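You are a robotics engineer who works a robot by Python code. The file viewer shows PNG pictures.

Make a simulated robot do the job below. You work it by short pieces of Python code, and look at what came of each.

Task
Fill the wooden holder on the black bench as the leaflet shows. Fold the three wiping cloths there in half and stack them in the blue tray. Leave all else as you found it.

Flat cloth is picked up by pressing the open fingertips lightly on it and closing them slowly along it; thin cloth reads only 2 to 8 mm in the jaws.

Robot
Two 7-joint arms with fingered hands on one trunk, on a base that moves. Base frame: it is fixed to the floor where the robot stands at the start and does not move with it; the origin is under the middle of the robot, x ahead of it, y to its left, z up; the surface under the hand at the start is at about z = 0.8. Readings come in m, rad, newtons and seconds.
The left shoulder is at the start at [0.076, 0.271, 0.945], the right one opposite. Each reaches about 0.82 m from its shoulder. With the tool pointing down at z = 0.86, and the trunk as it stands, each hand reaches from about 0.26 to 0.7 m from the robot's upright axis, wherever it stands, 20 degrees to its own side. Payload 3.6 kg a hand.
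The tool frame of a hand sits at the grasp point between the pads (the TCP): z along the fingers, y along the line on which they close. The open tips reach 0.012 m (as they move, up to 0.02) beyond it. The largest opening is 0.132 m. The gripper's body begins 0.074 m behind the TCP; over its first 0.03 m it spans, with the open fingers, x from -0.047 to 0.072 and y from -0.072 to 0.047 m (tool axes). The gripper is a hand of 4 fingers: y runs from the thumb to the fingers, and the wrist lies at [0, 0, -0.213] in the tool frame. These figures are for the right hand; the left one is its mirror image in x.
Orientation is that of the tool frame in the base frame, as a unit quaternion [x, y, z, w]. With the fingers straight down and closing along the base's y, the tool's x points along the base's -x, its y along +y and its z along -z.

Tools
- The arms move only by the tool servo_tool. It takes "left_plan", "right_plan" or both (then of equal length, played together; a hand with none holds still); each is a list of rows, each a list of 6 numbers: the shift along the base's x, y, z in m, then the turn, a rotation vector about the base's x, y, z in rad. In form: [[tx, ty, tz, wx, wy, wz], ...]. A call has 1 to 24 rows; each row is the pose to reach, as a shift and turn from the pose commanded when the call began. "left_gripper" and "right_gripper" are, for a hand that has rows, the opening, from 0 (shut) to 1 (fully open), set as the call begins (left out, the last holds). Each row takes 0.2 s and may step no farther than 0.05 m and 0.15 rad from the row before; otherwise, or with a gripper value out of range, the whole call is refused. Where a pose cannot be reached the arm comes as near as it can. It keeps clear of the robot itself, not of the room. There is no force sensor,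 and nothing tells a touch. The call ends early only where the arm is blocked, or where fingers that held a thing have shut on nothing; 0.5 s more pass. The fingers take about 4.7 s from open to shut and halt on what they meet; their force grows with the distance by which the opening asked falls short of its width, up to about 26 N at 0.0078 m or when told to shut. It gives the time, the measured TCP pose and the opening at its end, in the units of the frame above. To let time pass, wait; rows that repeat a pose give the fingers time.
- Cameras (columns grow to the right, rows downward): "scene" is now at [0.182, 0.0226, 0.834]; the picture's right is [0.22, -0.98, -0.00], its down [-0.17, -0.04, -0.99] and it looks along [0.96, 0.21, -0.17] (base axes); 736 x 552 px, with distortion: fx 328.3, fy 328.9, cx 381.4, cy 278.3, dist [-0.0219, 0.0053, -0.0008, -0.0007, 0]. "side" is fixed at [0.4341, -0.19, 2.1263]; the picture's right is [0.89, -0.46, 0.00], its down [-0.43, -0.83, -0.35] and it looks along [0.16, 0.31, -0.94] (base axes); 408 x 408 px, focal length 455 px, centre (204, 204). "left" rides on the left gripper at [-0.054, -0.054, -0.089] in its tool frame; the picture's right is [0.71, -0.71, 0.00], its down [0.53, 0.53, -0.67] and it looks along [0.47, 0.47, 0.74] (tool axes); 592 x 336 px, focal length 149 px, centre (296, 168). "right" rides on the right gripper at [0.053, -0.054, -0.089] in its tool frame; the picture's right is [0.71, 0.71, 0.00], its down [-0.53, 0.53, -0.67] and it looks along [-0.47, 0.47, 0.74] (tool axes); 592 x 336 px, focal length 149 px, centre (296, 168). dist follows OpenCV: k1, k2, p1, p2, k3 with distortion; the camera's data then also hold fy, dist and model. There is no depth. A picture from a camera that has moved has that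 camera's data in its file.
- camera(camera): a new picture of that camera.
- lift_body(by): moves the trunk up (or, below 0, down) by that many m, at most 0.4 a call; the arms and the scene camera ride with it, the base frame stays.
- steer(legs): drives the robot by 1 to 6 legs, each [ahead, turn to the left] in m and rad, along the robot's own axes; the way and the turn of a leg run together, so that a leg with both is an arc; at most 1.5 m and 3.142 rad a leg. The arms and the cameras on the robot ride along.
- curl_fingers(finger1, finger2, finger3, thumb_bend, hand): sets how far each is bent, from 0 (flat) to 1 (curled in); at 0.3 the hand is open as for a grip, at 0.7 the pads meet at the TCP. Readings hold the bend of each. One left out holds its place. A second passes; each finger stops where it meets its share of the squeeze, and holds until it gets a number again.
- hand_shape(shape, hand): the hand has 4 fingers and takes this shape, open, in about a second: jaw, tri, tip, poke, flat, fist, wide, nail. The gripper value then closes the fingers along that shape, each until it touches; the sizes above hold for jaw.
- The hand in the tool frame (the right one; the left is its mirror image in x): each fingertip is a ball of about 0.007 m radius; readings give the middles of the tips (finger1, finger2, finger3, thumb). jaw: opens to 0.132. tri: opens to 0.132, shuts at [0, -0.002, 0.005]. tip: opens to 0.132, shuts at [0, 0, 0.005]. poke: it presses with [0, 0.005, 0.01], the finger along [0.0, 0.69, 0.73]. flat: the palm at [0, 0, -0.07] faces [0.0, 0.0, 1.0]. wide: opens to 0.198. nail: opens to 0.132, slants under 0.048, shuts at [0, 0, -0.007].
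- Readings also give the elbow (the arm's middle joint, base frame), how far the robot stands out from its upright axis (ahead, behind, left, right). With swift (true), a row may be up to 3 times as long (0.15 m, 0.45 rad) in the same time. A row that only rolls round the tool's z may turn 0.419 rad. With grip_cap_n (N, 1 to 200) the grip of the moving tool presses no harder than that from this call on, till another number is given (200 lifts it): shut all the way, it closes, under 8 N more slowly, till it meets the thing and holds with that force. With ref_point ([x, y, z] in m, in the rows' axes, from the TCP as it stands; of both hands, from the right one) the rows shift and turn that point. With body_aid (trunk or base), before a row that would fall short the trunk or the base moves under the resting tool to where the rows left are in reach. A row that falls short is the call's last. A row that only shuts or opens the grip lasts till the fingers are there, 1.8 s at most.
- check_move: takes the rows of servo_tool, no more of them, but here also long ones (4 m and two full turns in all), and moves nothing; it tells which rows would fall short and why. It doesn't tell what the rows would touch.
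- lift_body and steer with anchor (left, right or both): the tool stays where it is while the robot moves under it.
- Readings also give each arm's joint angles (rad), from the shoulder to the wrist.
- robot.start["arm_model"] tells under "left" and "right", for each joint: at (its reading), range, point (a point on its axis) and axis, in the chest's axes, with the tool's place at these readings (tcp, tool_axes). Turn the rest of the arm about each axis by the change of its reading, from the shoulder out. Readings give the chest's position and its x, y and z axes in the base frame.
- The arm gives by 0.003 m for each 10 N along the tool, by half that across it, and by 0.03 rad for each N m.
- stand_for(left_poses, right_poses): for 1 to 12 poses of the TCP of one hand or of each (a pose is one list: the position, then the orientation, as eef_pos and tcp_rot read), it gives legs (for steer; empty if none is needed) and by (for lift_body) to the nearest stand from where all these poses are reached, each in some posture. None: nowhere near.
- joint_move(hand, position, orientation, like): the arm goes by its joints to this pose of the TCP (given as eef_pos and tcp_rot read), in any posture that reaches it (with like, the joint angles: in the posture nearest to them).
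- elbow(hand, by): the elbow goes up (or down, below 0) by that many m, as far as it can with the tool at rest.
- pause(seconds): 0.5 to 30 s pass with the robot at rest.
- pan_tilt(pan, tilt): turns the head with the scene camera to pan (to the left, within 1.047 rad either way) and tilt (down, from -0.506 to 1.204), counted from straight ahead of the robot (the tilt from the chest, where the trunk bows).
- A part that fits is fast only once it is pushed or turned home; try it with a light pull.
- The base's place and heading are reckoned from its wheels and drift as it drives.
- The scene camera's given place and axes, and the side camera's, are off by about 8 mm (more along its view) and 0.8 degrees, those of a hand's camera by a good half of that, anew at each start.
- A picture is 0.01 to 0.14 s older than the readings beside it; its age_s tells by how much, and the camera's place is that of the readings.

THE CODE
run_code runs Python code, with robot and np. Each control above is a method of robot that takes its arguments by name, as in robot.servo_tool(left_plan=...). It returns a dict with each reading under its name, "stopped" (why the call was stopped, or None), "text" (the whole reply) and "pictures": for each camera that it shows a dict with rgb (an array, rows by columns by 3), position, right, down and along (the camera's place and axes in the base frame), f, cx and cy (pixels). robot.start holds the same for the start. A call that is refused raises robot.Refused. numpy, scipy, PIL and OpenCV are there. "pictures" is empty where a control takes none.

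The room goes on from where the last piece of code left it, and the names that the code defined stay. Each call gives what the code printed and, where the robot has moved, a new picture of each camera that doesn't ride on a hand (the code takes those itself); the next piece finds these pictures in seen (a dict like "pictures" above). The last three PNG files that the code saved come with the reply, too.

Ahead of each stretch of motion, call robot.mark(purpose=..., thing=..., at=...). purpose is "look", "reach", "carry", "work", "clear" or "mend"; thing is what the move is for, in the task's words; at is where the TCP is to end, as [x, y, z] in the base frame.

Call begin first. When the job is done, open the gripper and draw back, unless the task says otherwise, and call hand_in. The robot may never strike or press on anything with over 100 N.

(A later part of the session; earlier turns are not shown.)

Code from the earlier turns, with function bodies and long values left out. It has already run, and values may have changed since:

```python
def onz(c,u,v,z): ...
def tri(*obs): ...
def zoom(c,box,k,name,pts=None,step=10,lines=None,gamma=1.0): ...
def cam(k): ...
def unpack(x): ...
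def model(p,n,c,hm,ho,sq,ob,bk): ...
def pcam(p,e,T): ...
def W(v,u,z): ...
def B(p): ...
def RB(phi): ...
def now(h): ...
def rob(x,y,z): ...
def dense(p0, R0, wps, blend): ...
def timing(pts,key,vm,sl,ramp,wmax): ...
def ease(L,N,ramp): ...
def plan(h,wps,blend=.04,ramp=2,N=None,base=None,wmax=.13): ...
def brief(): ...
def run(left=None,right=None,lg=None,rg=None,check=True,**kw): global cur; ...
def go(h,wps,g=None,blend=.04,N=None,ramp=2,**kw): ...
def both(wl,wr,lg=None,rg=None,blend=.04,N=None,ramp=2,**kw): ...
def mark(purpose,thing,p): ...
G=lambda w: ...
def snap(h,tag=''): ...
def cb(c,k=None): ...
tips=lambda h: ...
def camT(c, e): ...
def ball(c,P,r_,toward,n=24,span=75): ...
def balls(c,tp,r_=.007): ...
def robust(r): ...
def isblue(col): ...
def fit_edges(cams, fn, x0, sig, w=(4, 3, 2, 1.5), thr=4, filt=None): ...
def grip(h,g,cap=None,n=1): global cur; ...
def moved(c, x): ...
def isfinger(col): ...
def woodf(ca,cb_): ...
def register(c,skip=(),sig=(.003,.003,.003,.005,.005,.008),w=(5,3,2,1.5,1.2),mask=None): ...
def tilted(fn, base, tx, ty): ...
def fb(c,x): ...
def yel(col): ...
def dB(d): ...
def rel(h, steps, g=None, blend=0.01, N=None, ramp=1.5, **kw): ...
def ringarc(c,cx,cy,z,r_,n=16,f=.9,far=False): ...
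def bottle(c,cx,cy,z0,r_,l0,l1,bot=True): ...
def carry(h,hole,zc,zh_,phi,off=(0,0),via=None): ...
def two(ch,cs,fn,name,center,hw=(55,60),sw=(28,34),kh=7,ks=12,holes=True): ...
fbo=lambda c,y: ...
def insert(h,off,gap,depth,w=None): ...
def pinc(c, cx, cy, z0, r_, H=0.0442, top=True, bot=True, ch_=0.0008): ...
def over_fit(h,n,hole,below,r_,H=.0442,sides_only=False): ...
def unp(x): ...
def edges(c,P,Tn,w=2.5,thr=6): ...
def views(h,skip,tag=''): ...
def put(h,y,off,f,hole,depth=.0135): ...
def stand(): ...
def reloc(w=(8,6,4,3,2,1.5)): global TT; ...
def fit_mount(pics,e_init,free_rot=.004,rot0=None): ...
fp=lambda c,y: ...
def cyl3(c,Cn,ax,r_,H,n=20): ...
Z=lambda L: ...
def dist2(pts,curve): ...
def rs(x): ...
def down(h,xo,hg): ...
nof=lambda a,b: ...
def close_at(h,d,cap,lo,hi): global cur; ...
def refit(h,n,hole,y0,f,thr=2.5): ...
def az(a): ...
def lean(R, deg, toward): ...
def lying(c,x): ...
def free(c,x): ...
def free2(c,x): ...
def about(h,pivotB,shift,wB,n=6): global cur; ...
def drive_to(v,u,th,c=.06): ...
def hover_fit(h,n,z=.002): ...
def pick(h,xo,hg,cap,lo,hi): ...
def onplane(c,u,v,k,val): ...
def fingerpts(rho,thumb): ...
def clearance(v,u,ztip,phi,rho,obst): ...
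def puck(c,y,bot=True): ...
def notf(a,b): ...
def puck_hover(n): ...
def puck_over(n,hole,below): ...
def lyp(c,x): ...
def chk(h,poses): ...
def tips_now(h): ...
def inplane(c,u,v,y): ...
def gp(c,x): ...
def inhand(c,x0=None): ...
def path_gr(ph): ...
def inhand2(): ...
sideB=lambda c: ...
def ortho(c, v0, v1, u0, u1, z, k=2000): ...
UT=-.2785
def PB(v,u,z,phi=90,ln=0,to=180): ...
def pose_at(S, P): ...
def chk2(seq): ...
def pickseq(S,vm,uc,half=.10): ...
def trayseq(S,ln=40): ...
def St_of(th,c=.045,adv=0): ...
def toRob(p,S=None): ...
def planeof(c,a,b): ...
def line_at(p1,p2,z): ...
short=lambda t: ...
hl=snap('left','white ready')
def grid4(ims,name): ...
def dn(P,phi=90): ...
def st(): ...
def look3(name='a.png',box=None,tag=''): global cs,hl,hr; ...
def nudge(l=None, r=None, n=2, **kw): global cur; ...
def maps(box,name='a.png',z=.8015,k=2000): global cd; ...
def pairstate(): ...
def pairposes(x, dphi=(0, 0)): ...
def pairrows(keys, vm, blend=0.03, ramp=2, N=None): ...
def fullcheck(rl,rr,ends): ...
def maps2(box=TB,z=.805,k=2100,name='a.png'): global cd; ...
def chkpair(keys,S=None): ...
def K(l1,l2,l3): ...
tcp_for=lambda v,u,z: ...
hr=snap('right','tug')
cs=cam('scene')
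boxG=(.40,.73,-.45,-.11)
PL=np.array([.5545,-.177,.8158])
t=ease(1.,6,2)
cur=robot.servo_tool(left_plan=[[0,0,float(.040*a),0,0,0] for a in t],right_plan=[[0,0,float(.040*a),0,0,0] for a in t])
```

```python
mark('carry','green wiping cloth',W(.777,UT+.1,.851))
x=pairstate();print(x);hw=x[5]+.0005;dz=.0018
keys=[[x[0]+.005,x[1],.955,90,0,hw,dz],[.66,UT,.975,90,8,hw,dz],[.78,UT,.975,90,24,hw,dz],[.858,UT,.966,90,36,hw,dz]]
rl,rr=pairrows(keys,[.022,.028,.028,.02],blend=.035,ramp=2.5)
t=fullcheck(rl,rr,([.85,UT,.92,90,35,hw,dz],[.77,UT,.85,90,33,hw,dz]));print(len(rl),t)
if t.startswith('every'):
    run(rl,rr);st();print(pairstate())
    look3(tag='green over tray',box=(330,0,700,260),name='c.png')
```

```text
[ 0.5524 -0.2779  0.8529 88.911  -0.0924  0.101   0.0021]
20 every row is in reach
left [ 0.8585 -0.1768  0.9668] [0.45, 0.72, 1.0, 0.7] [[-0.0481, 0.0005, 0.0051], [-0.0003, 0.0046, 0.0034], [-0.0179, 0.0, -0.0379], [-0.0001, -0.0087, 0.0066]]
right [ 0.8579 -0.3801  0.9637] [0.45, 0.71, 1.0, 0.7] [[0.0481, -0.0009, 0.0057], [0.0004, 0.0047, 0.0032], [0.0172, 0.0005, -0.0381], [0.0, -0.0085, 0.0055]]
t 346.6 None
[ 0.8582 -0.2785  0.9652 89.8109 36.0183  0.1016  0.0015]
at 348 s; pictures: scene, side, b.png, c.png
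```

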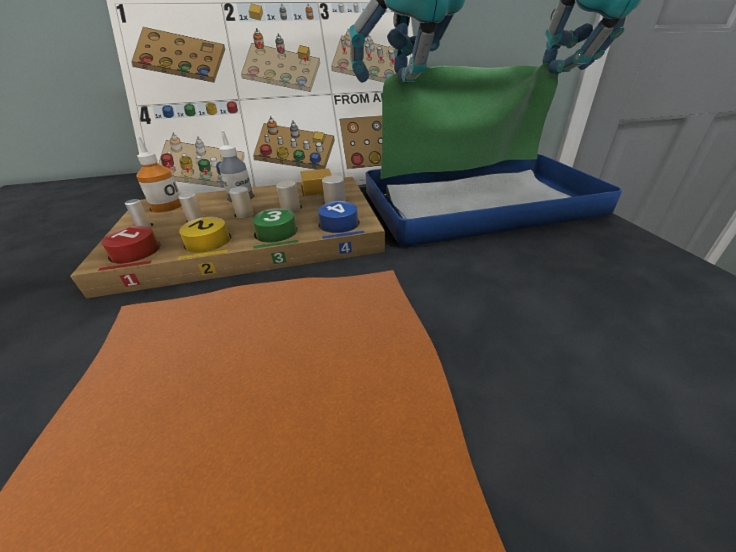

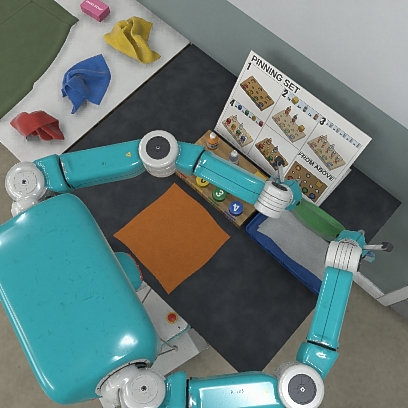

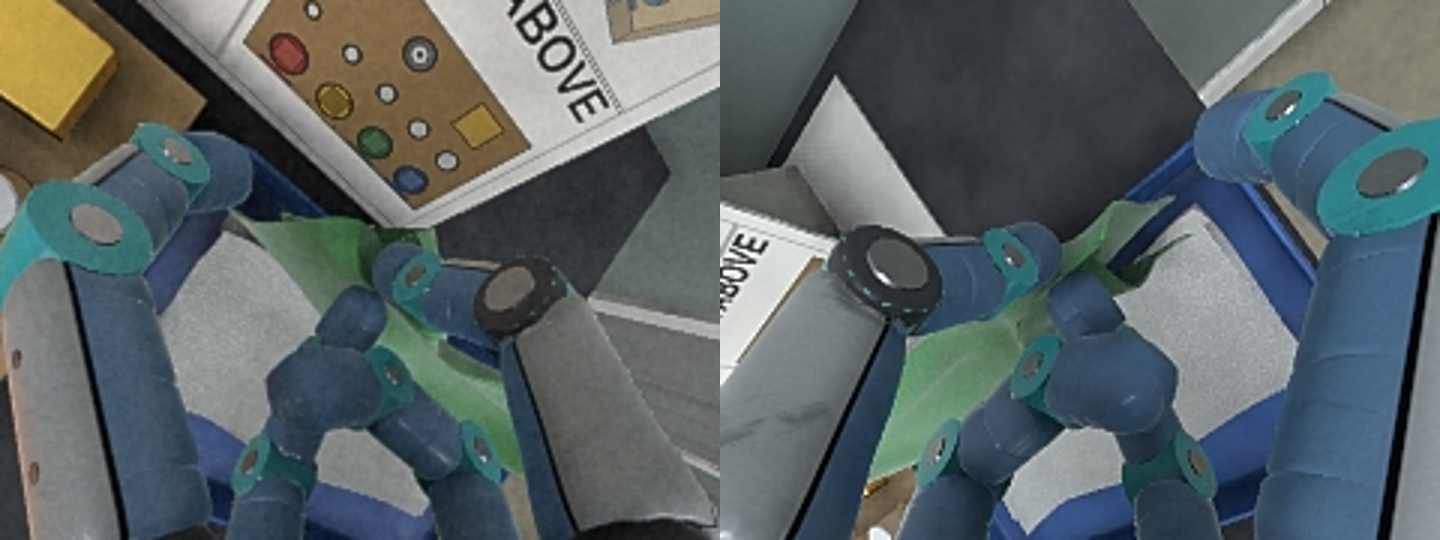

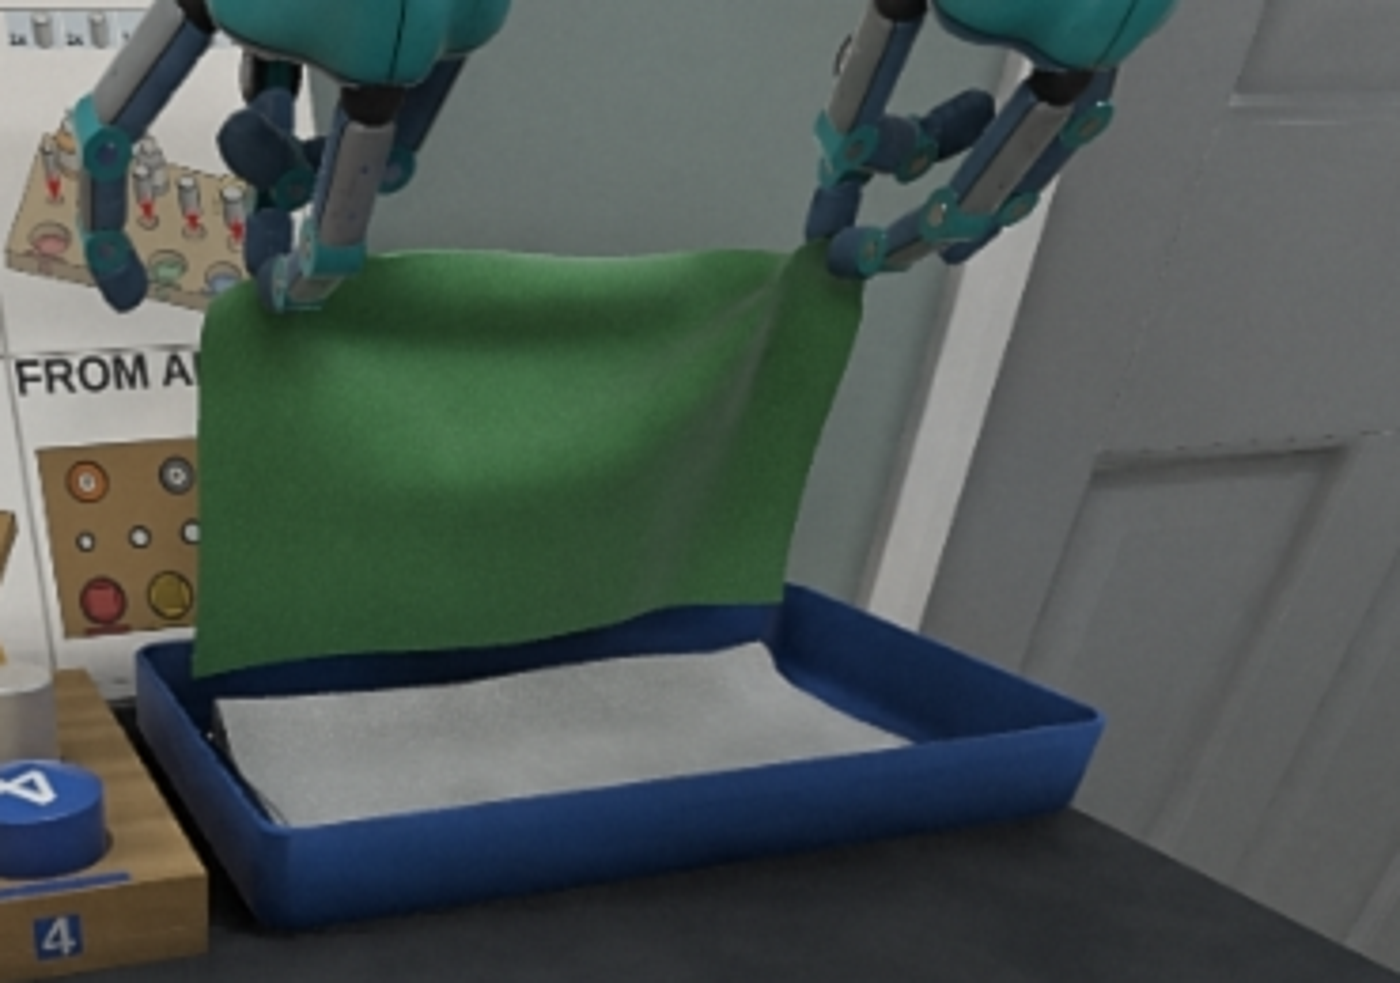

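```python
print(robot.check_move(left_plan=[[0]*6],right_plan=[[0]*6])['text'][:400]);print(cur['time_s'],pairstate())
look3(tag='green over tray 2',box=(330,0,700,260),name='c.png')
c2=cb(cs,'scene');L_=cb(hl);R_=cb(hr)
for nm,a,c,b in (('near R',(536.9,159.4),R_,(333.7,138.3)),('near L',(380.7,179.2),L_,(254.3,130.7))):
    print(nm,*tri((c2,*a),(c,*b)))
for z in (.84,.855,.87): print(z,'far R',onz(R_,327.7,125.7,z).round(3),'far L',onz(L_,269.3,131,z).round(3))
cd=cam('side');zoom(cd,(250,160,400,300),7,'a.png',step=20)
```

```text
every row is in reach
left fingertips at the last pose, as now bent (base frame): [[0.851, 0.165, 0.963], [0.863, 0.119, 0.963], [0.837, 0.129, 0.998], [0.875, 0.123, 0.968]]
right fingertips at the last pose, as now bent (base frame): [[0.951, -0.116, 0.96], [0.93, -0.073, 0.959], [0.917, -0.095, 0.995], [0.942, -0.068, 0.965]]
346.6 [ 0.8582 -0.2785  0.9652 89.8109 36.0183  0.1016  0.0015]
near R [ 0.8582 -0.3928  0.8368] [0.0025, 0.0025]
near L [ 0.8721 -0.1524  0.8256] [0.002, 0.002]
0.84 far R [ 0.879 -0.395  0.84 ] far L [ 0.884 -0.17   0.84 ]
0.855 far R [ 0.876 -0.397  0.855] far L [ 0.881 -0.167  0.855]
0.87 far R [ 0.874 -0.4    0.87 ] far L [ 0.879 -0.164  0.87 ]
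at 348 s; pictures: scene, side, b.png, c.png, a.png
```

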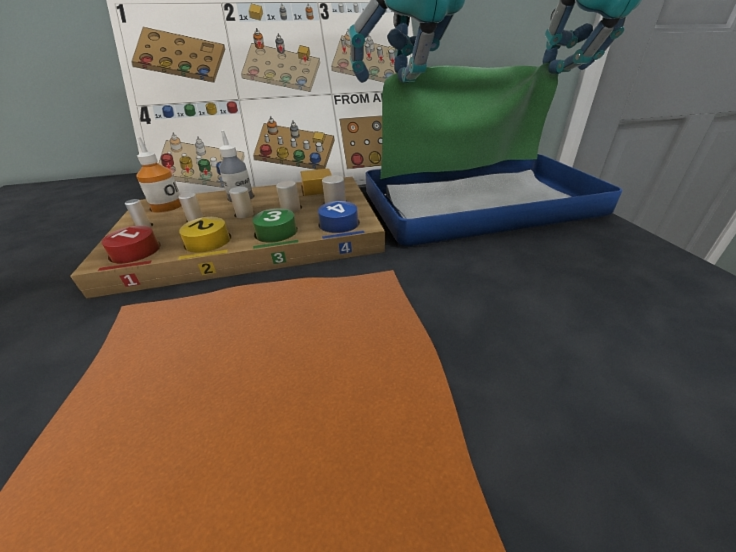

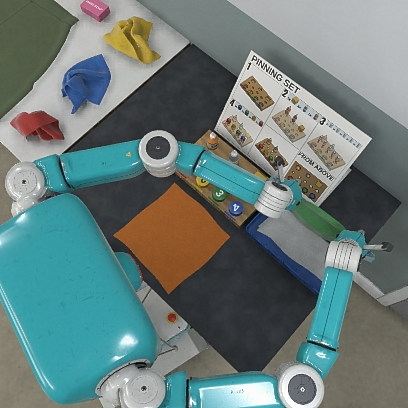

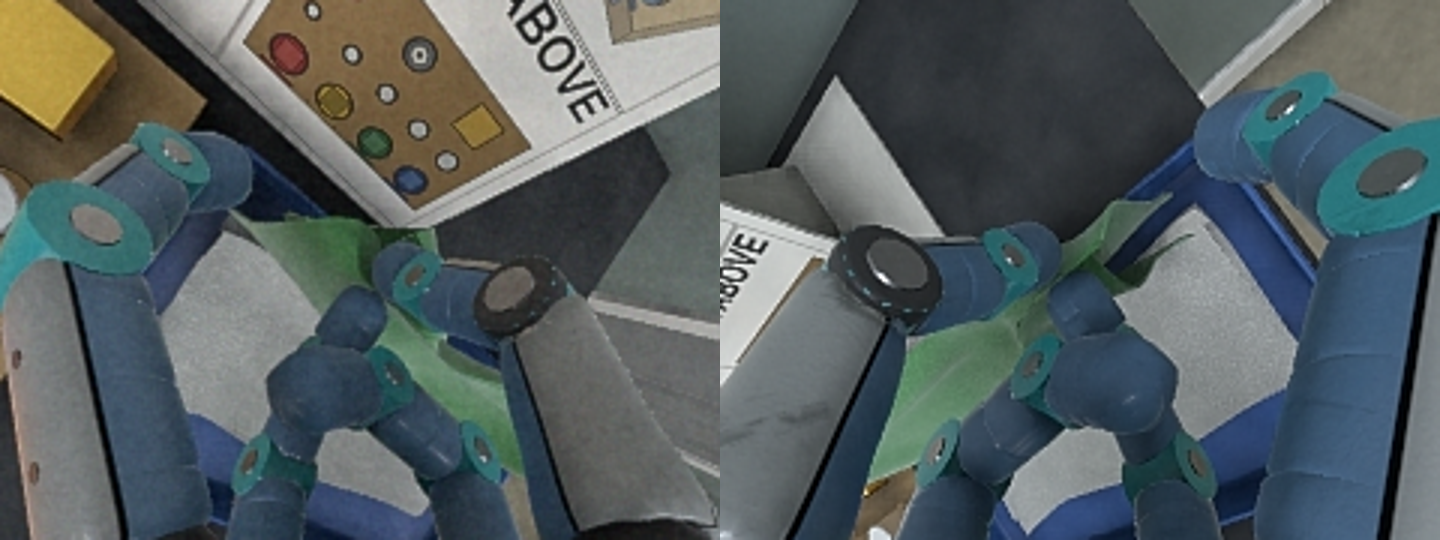

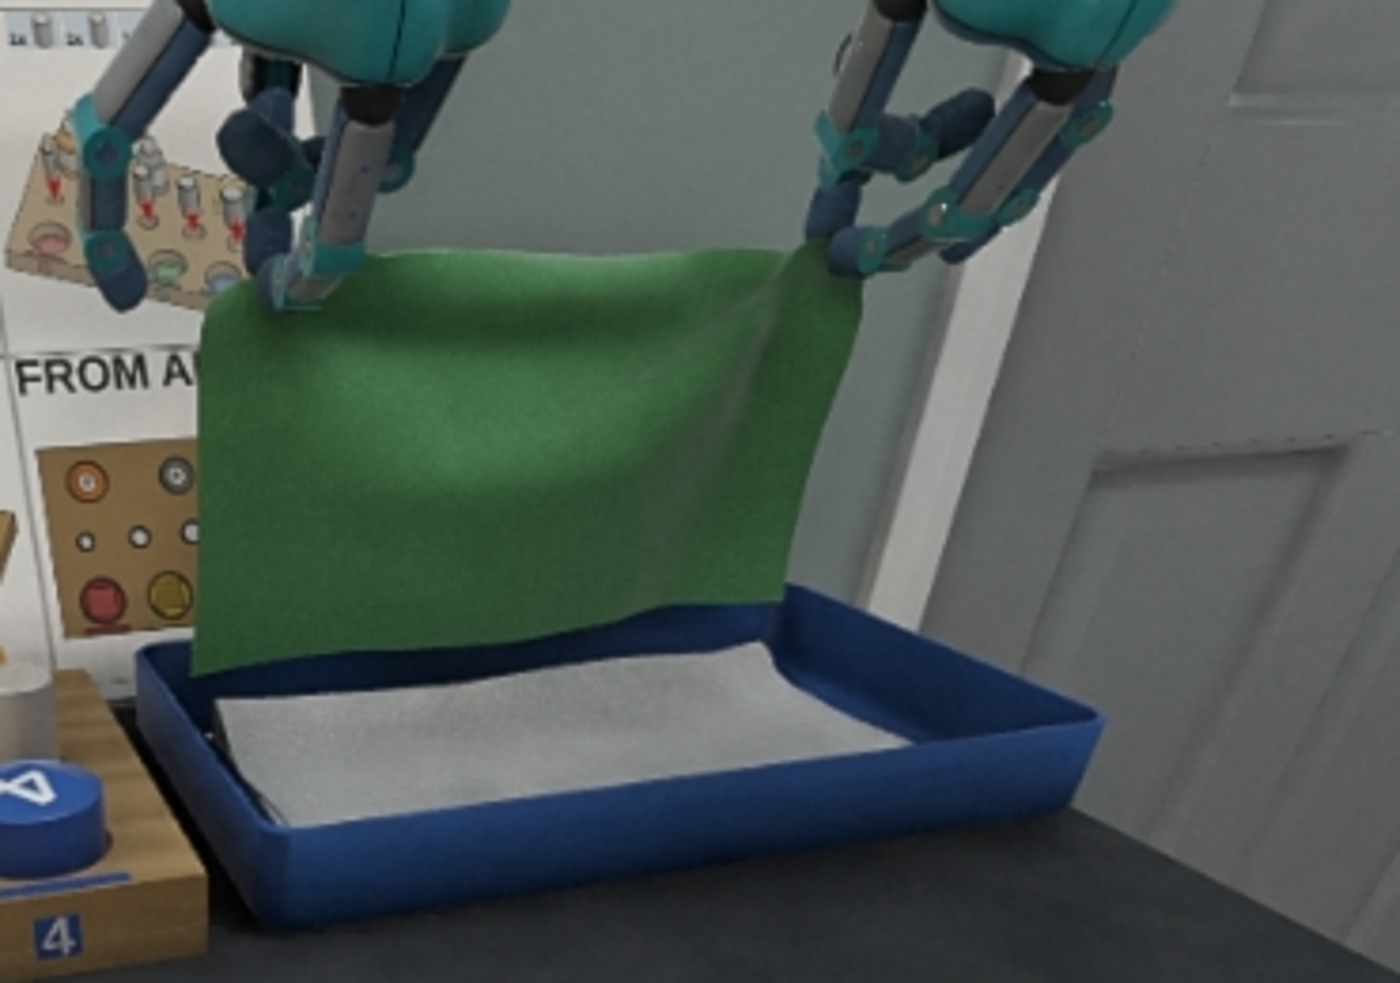

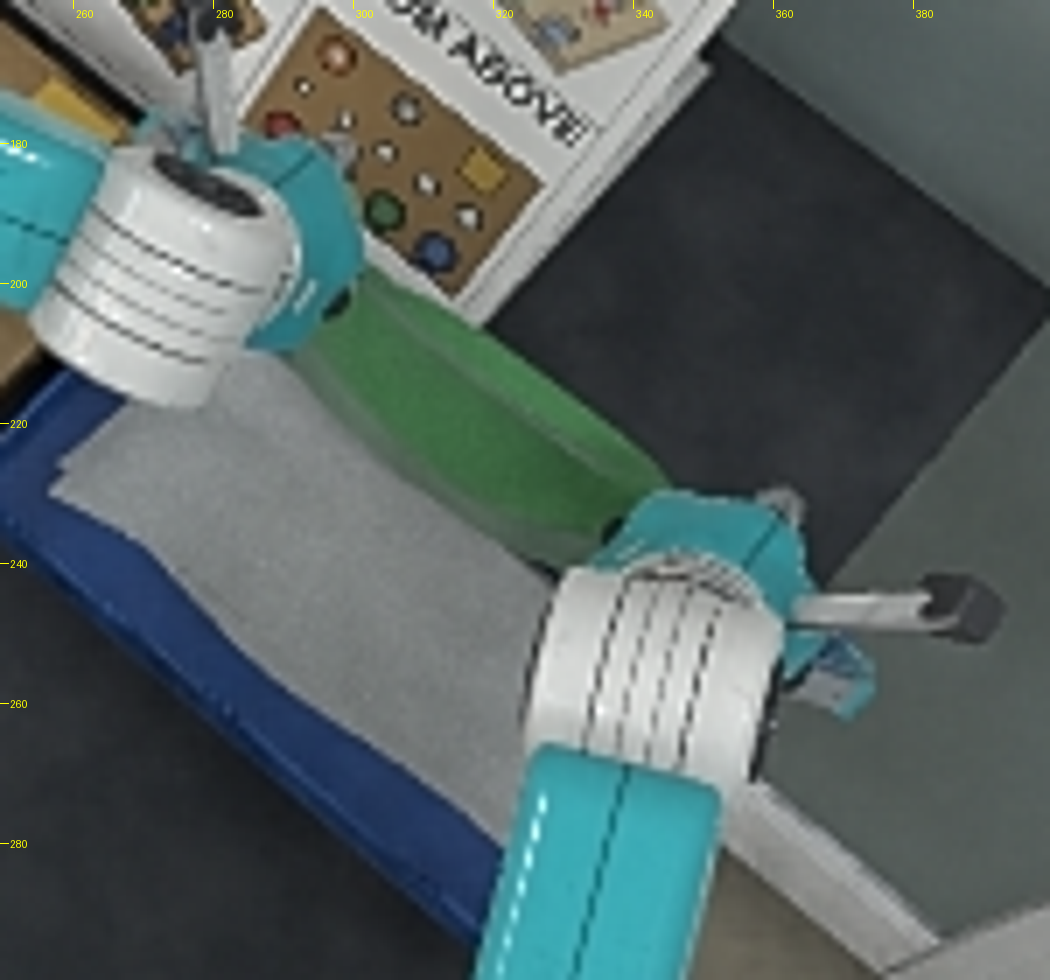

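```python
hw=pairstate()[5];dz=.0017
keys=[[.851,UT,.948,90,36,hw,dz],[.820,UT,.914,90,35,hw,dz],[.773,UT,.862,90,33,hw,dz],[.764,UT,.852,90,32,hw,dz]]
rl,rr=pairrows(keys,[.010,.011,.011,.007],blend=.014,ramp=2);print(len(rl))
run(rl,rr);st();print(pairstate())
look3(tag='green laid',box=(340,90,680,280),name='c.png');maps2(z=.811)
```

```text
17
left [ 0.764  -0.1775  0.8537] [0.45, 0.72, 1.0, 0.7] [[-0.0481, 0.0005, 0.0051], [-0.0003, 0.0046, 0.0034], [-0.0179, 0.0, -0.0379], [-0.0001, -0.0087, 0.0066]]
right [ 0.7638 -0.3798  0.85  ] [0.45, 0.71, 1.0, 0.7] [[0.0481, -0.0009, 0.0057], [0.0004, 0.0047, 0.0032], [0.0172, 0.0005, -0.0381], [0.0, -0.0085, 0.0055]]
t 351.9 None
[ 0.7639 -0.2786  0.8518 89.9319 32.1001  0.1011  0.0019]
at 352 s; pictures: scene, side, b.png, c.png, a.png
```

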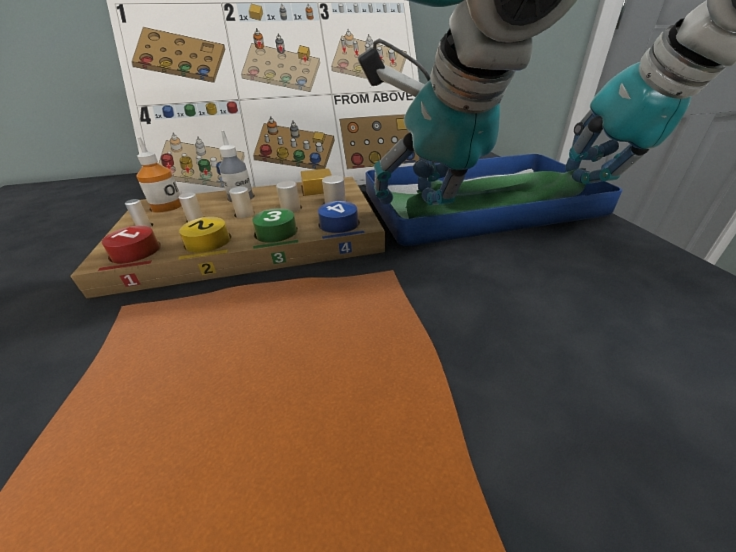

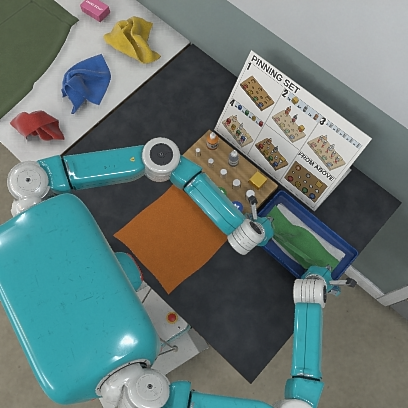

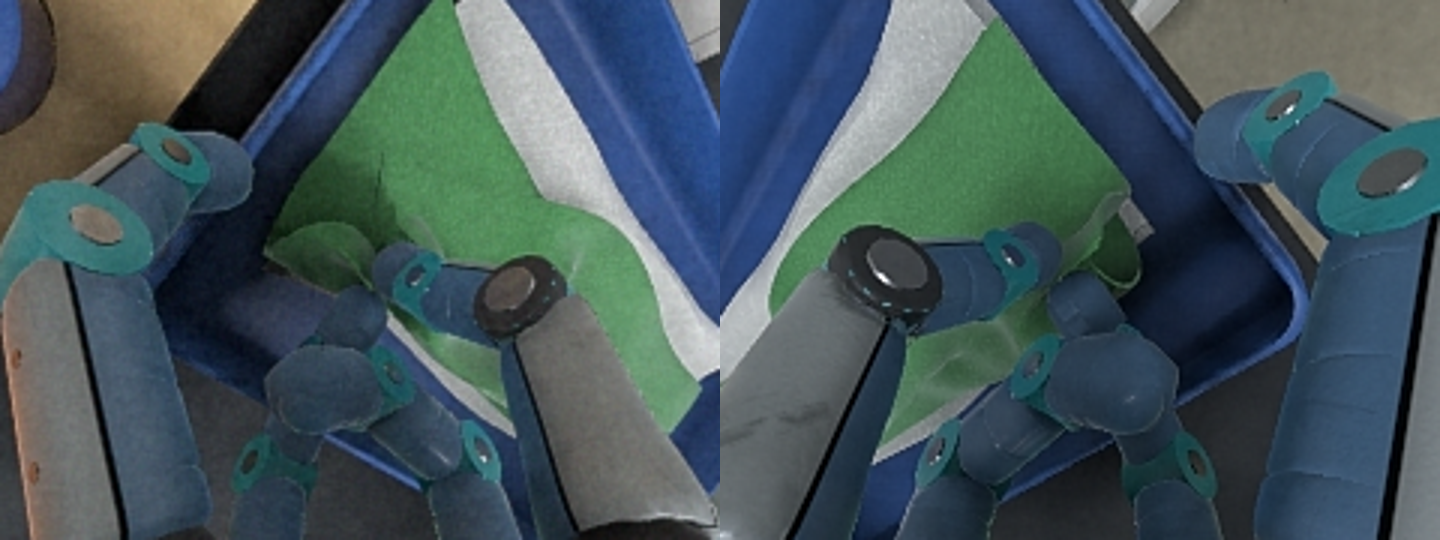

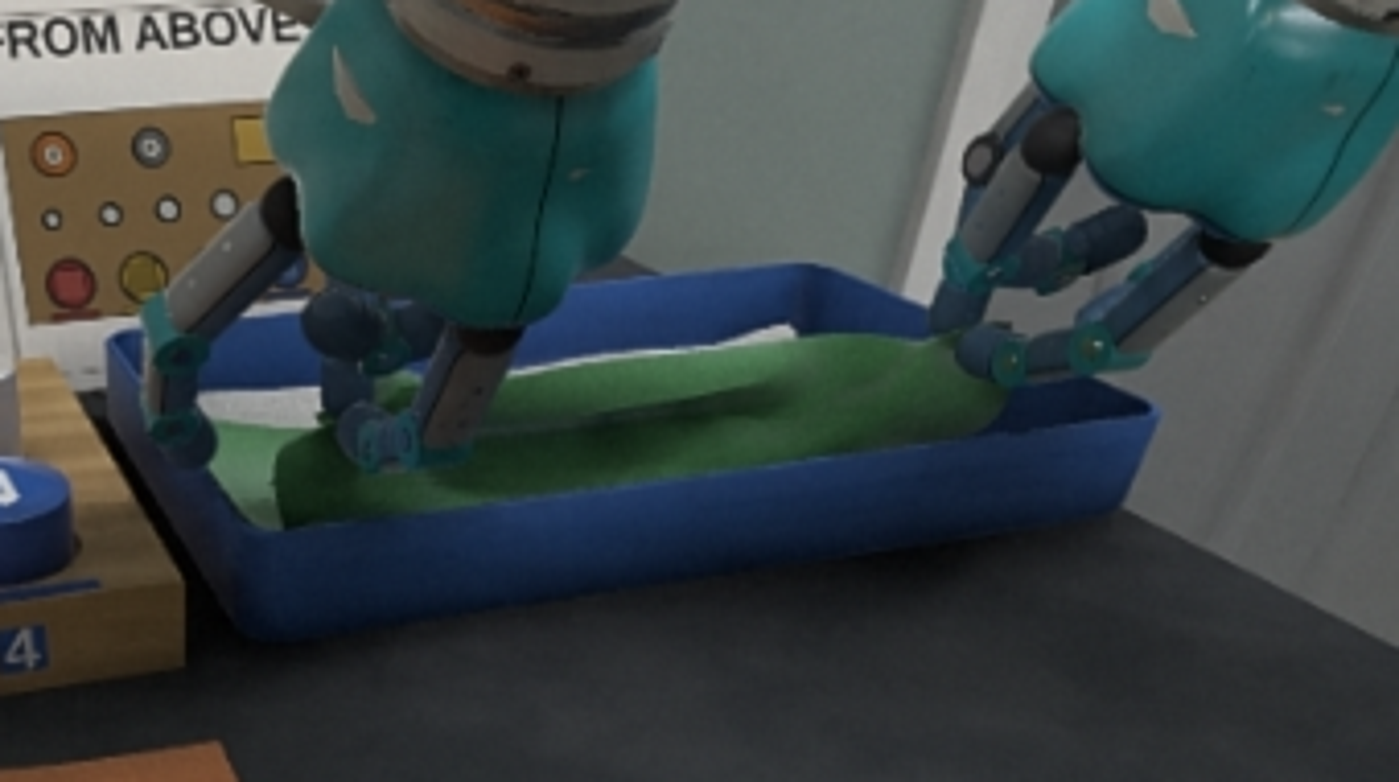

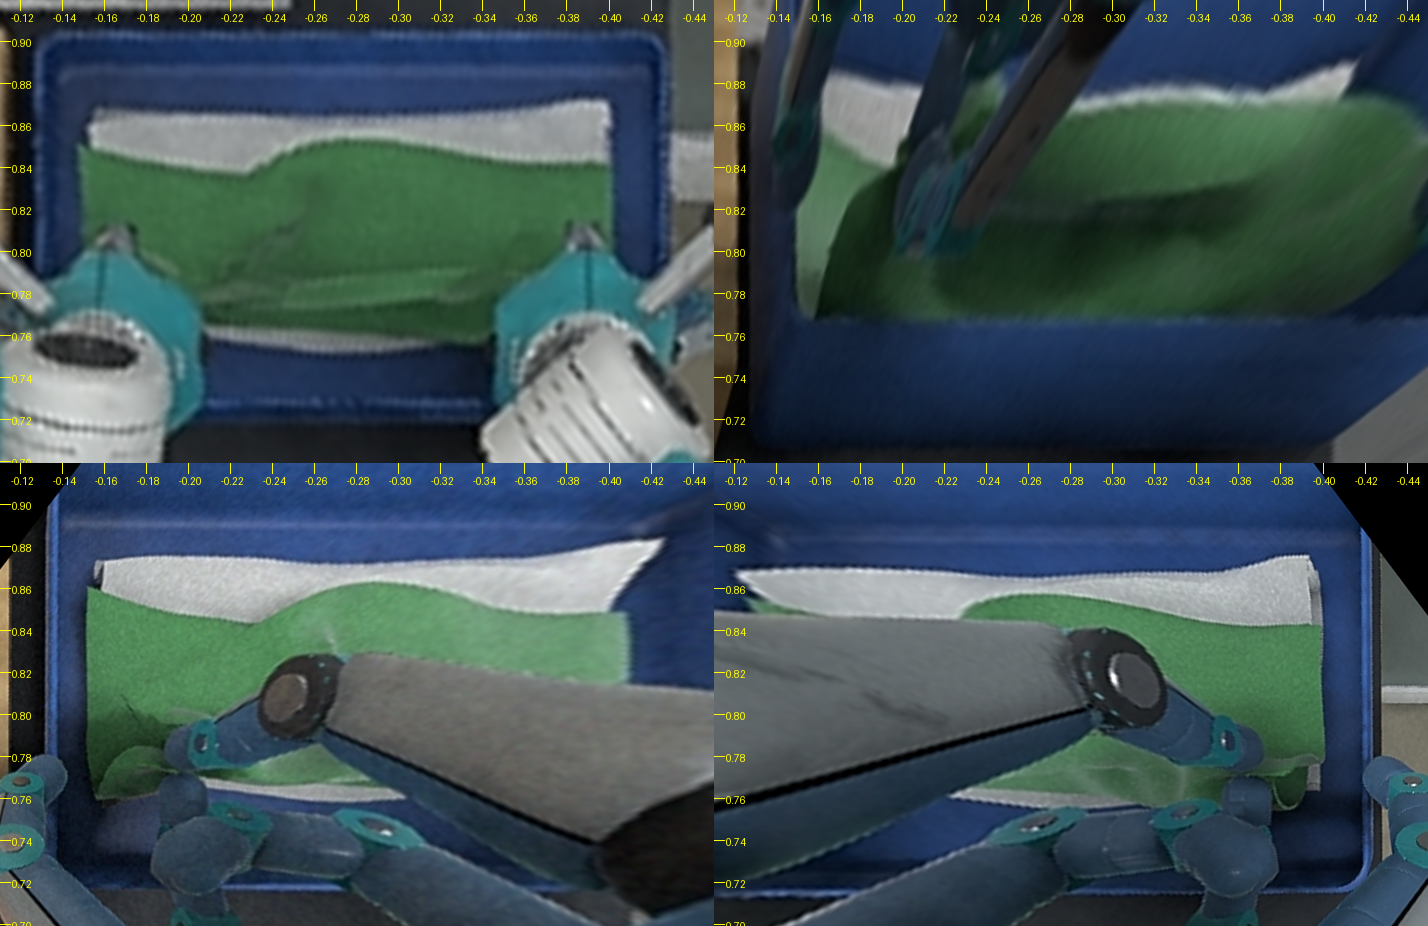

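```python
zoom(hl,(240,40,420,210),7,'a.png',step=20,gamma=.75)
zoom(hr,(170,40,350,220),6,'b.png',step=20,gamma=.75)
ortho(sideB(cd),.72,.90,-.43,-.13,.812,4500).point(lambda x:min(255,int(255*(x/255)**.7))).save('c.png')
```

```text
at 352 s; pictures: a.png, b.png, c.png
```

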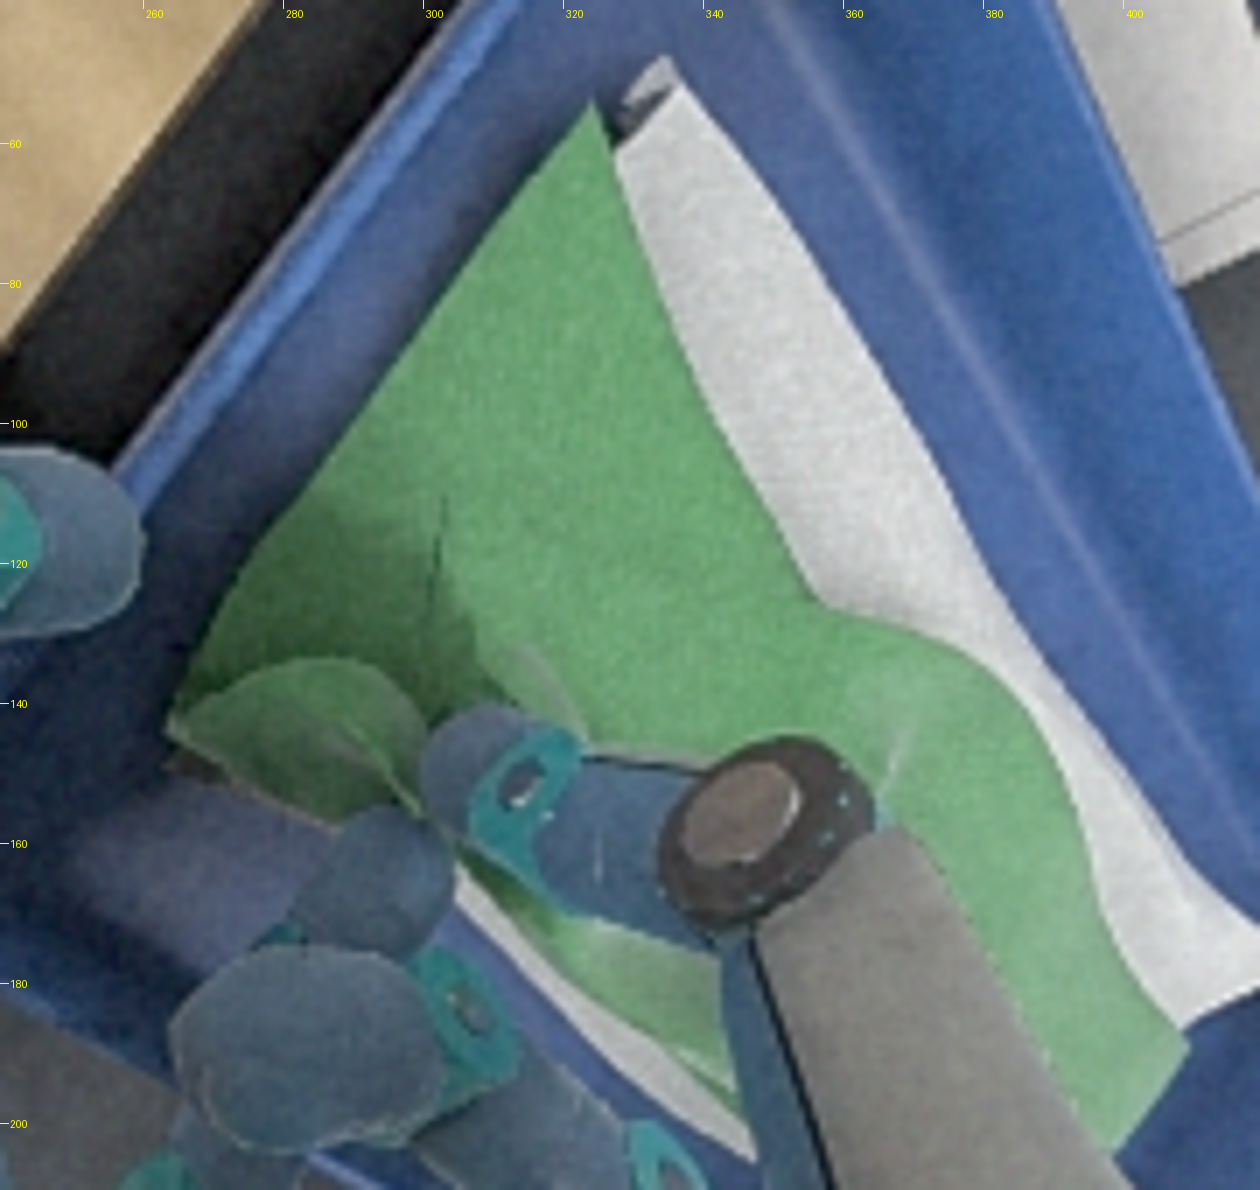

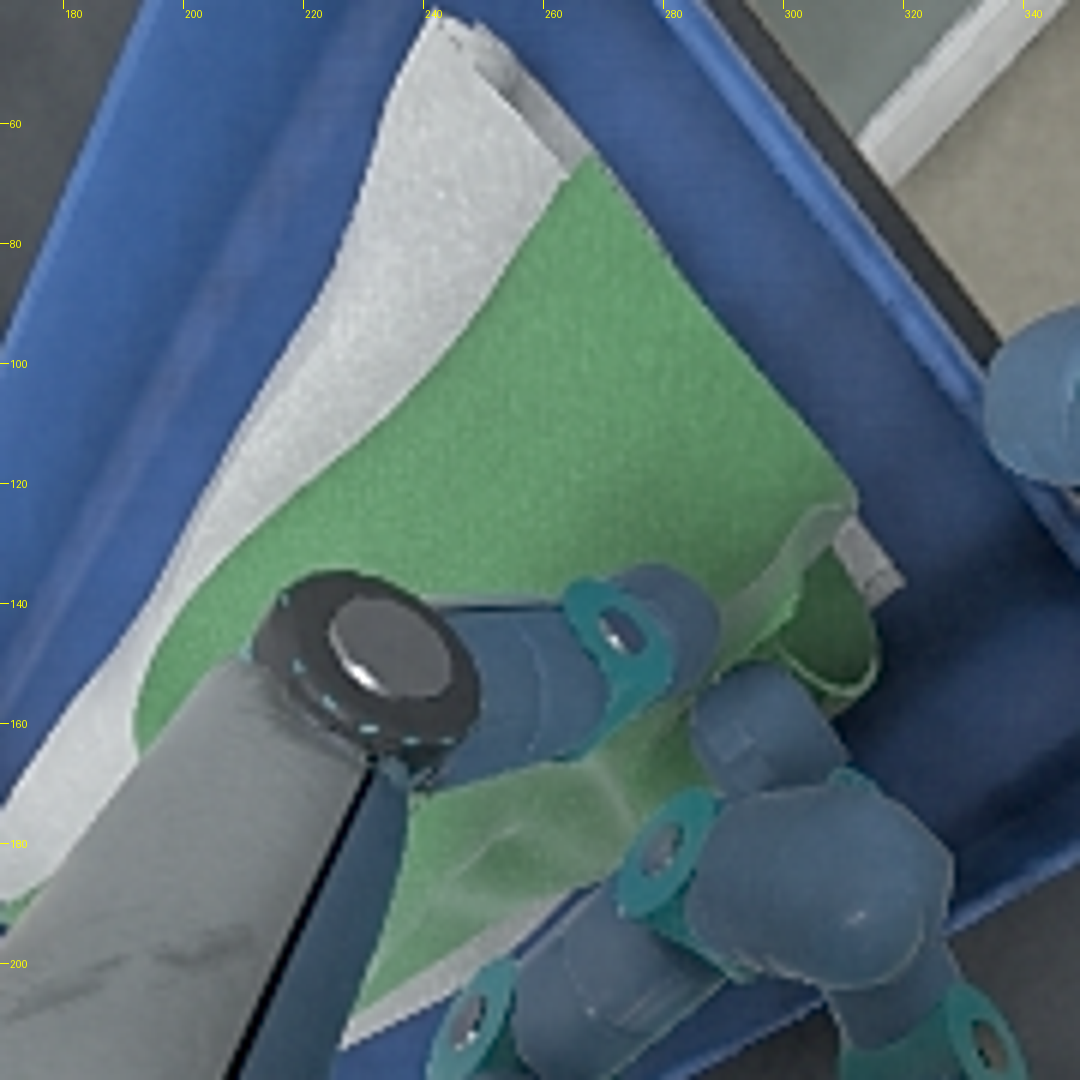

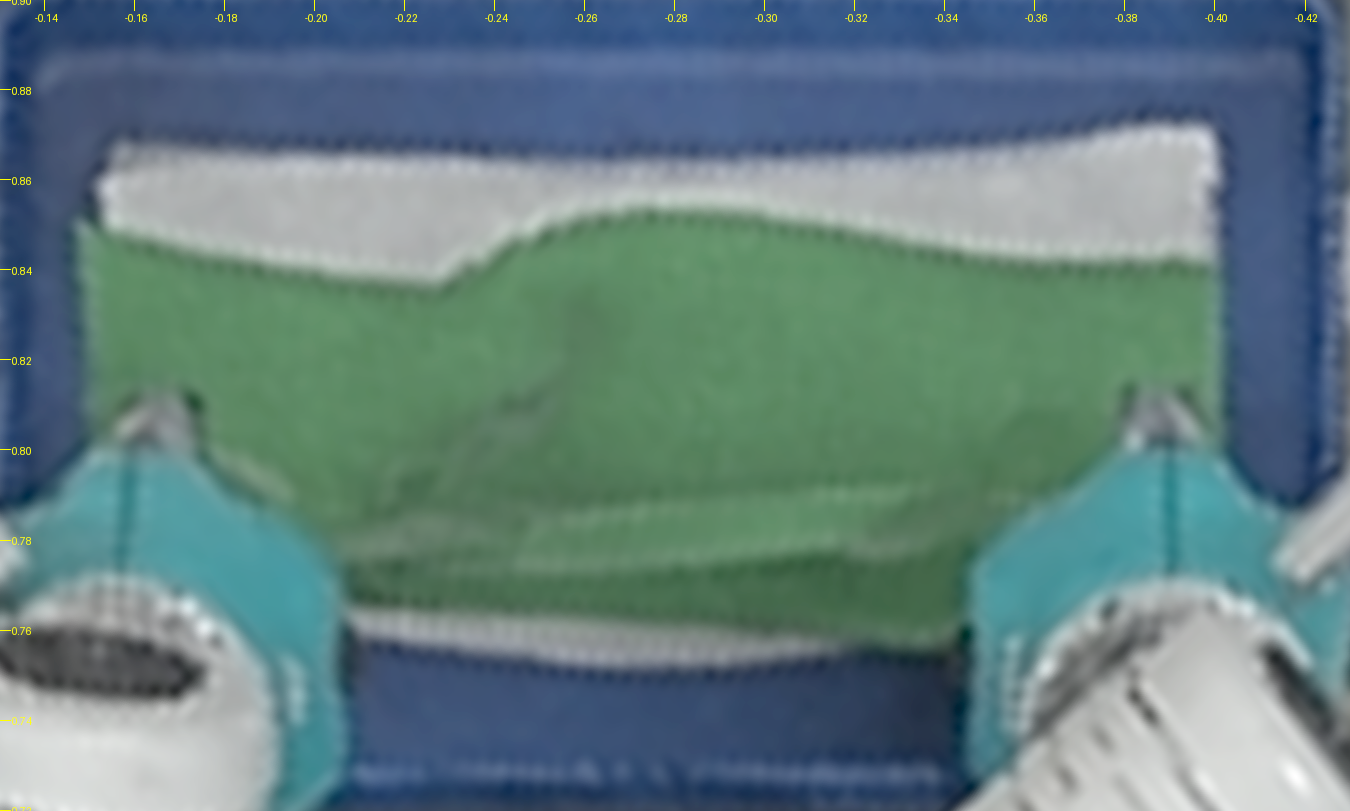

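```python
mark('clear','green wiping cloth',W(.764,UT+.1,.89))
cur=robot.curl_fingers(finger2=.675,thumb_bend=.58,hand='right')
cur=robot.curl_fingers(finger2=.675,thumb_bend=.58,hand='left');st()
look3(tag='green let go',box=(340,90,680,280),name='c.png');maps2(z=.811)
zoom(hl,(220,40,420,230),6,'b.png',step=20,gamma=.75)
```

```text
left [ 0.7641 -0.1775  0.8539] [0.45, 0.67, 1.0, 0.57] [[-0.0481, 0.0005, 0.0051], [0.0003, 0.0123, 0.0067], [-0.0179, 0.0, -0.0379], [-0.0005, -0.0278, 0.0053]]
right [ 0.7639 -0.3796  0.85  ] [0.45, 0.67, 1.0, 0.57] [[0.0481, -0.0009, 0.0057], [0.0011, 0.0113, 0.0053], [0.0172, 0.0005, -0.0381], [-0.0003, -0.0276, 0.005]]
t 353.7 None
at 354 s; pictures: scene, side, c.png, a.png, b.png
```

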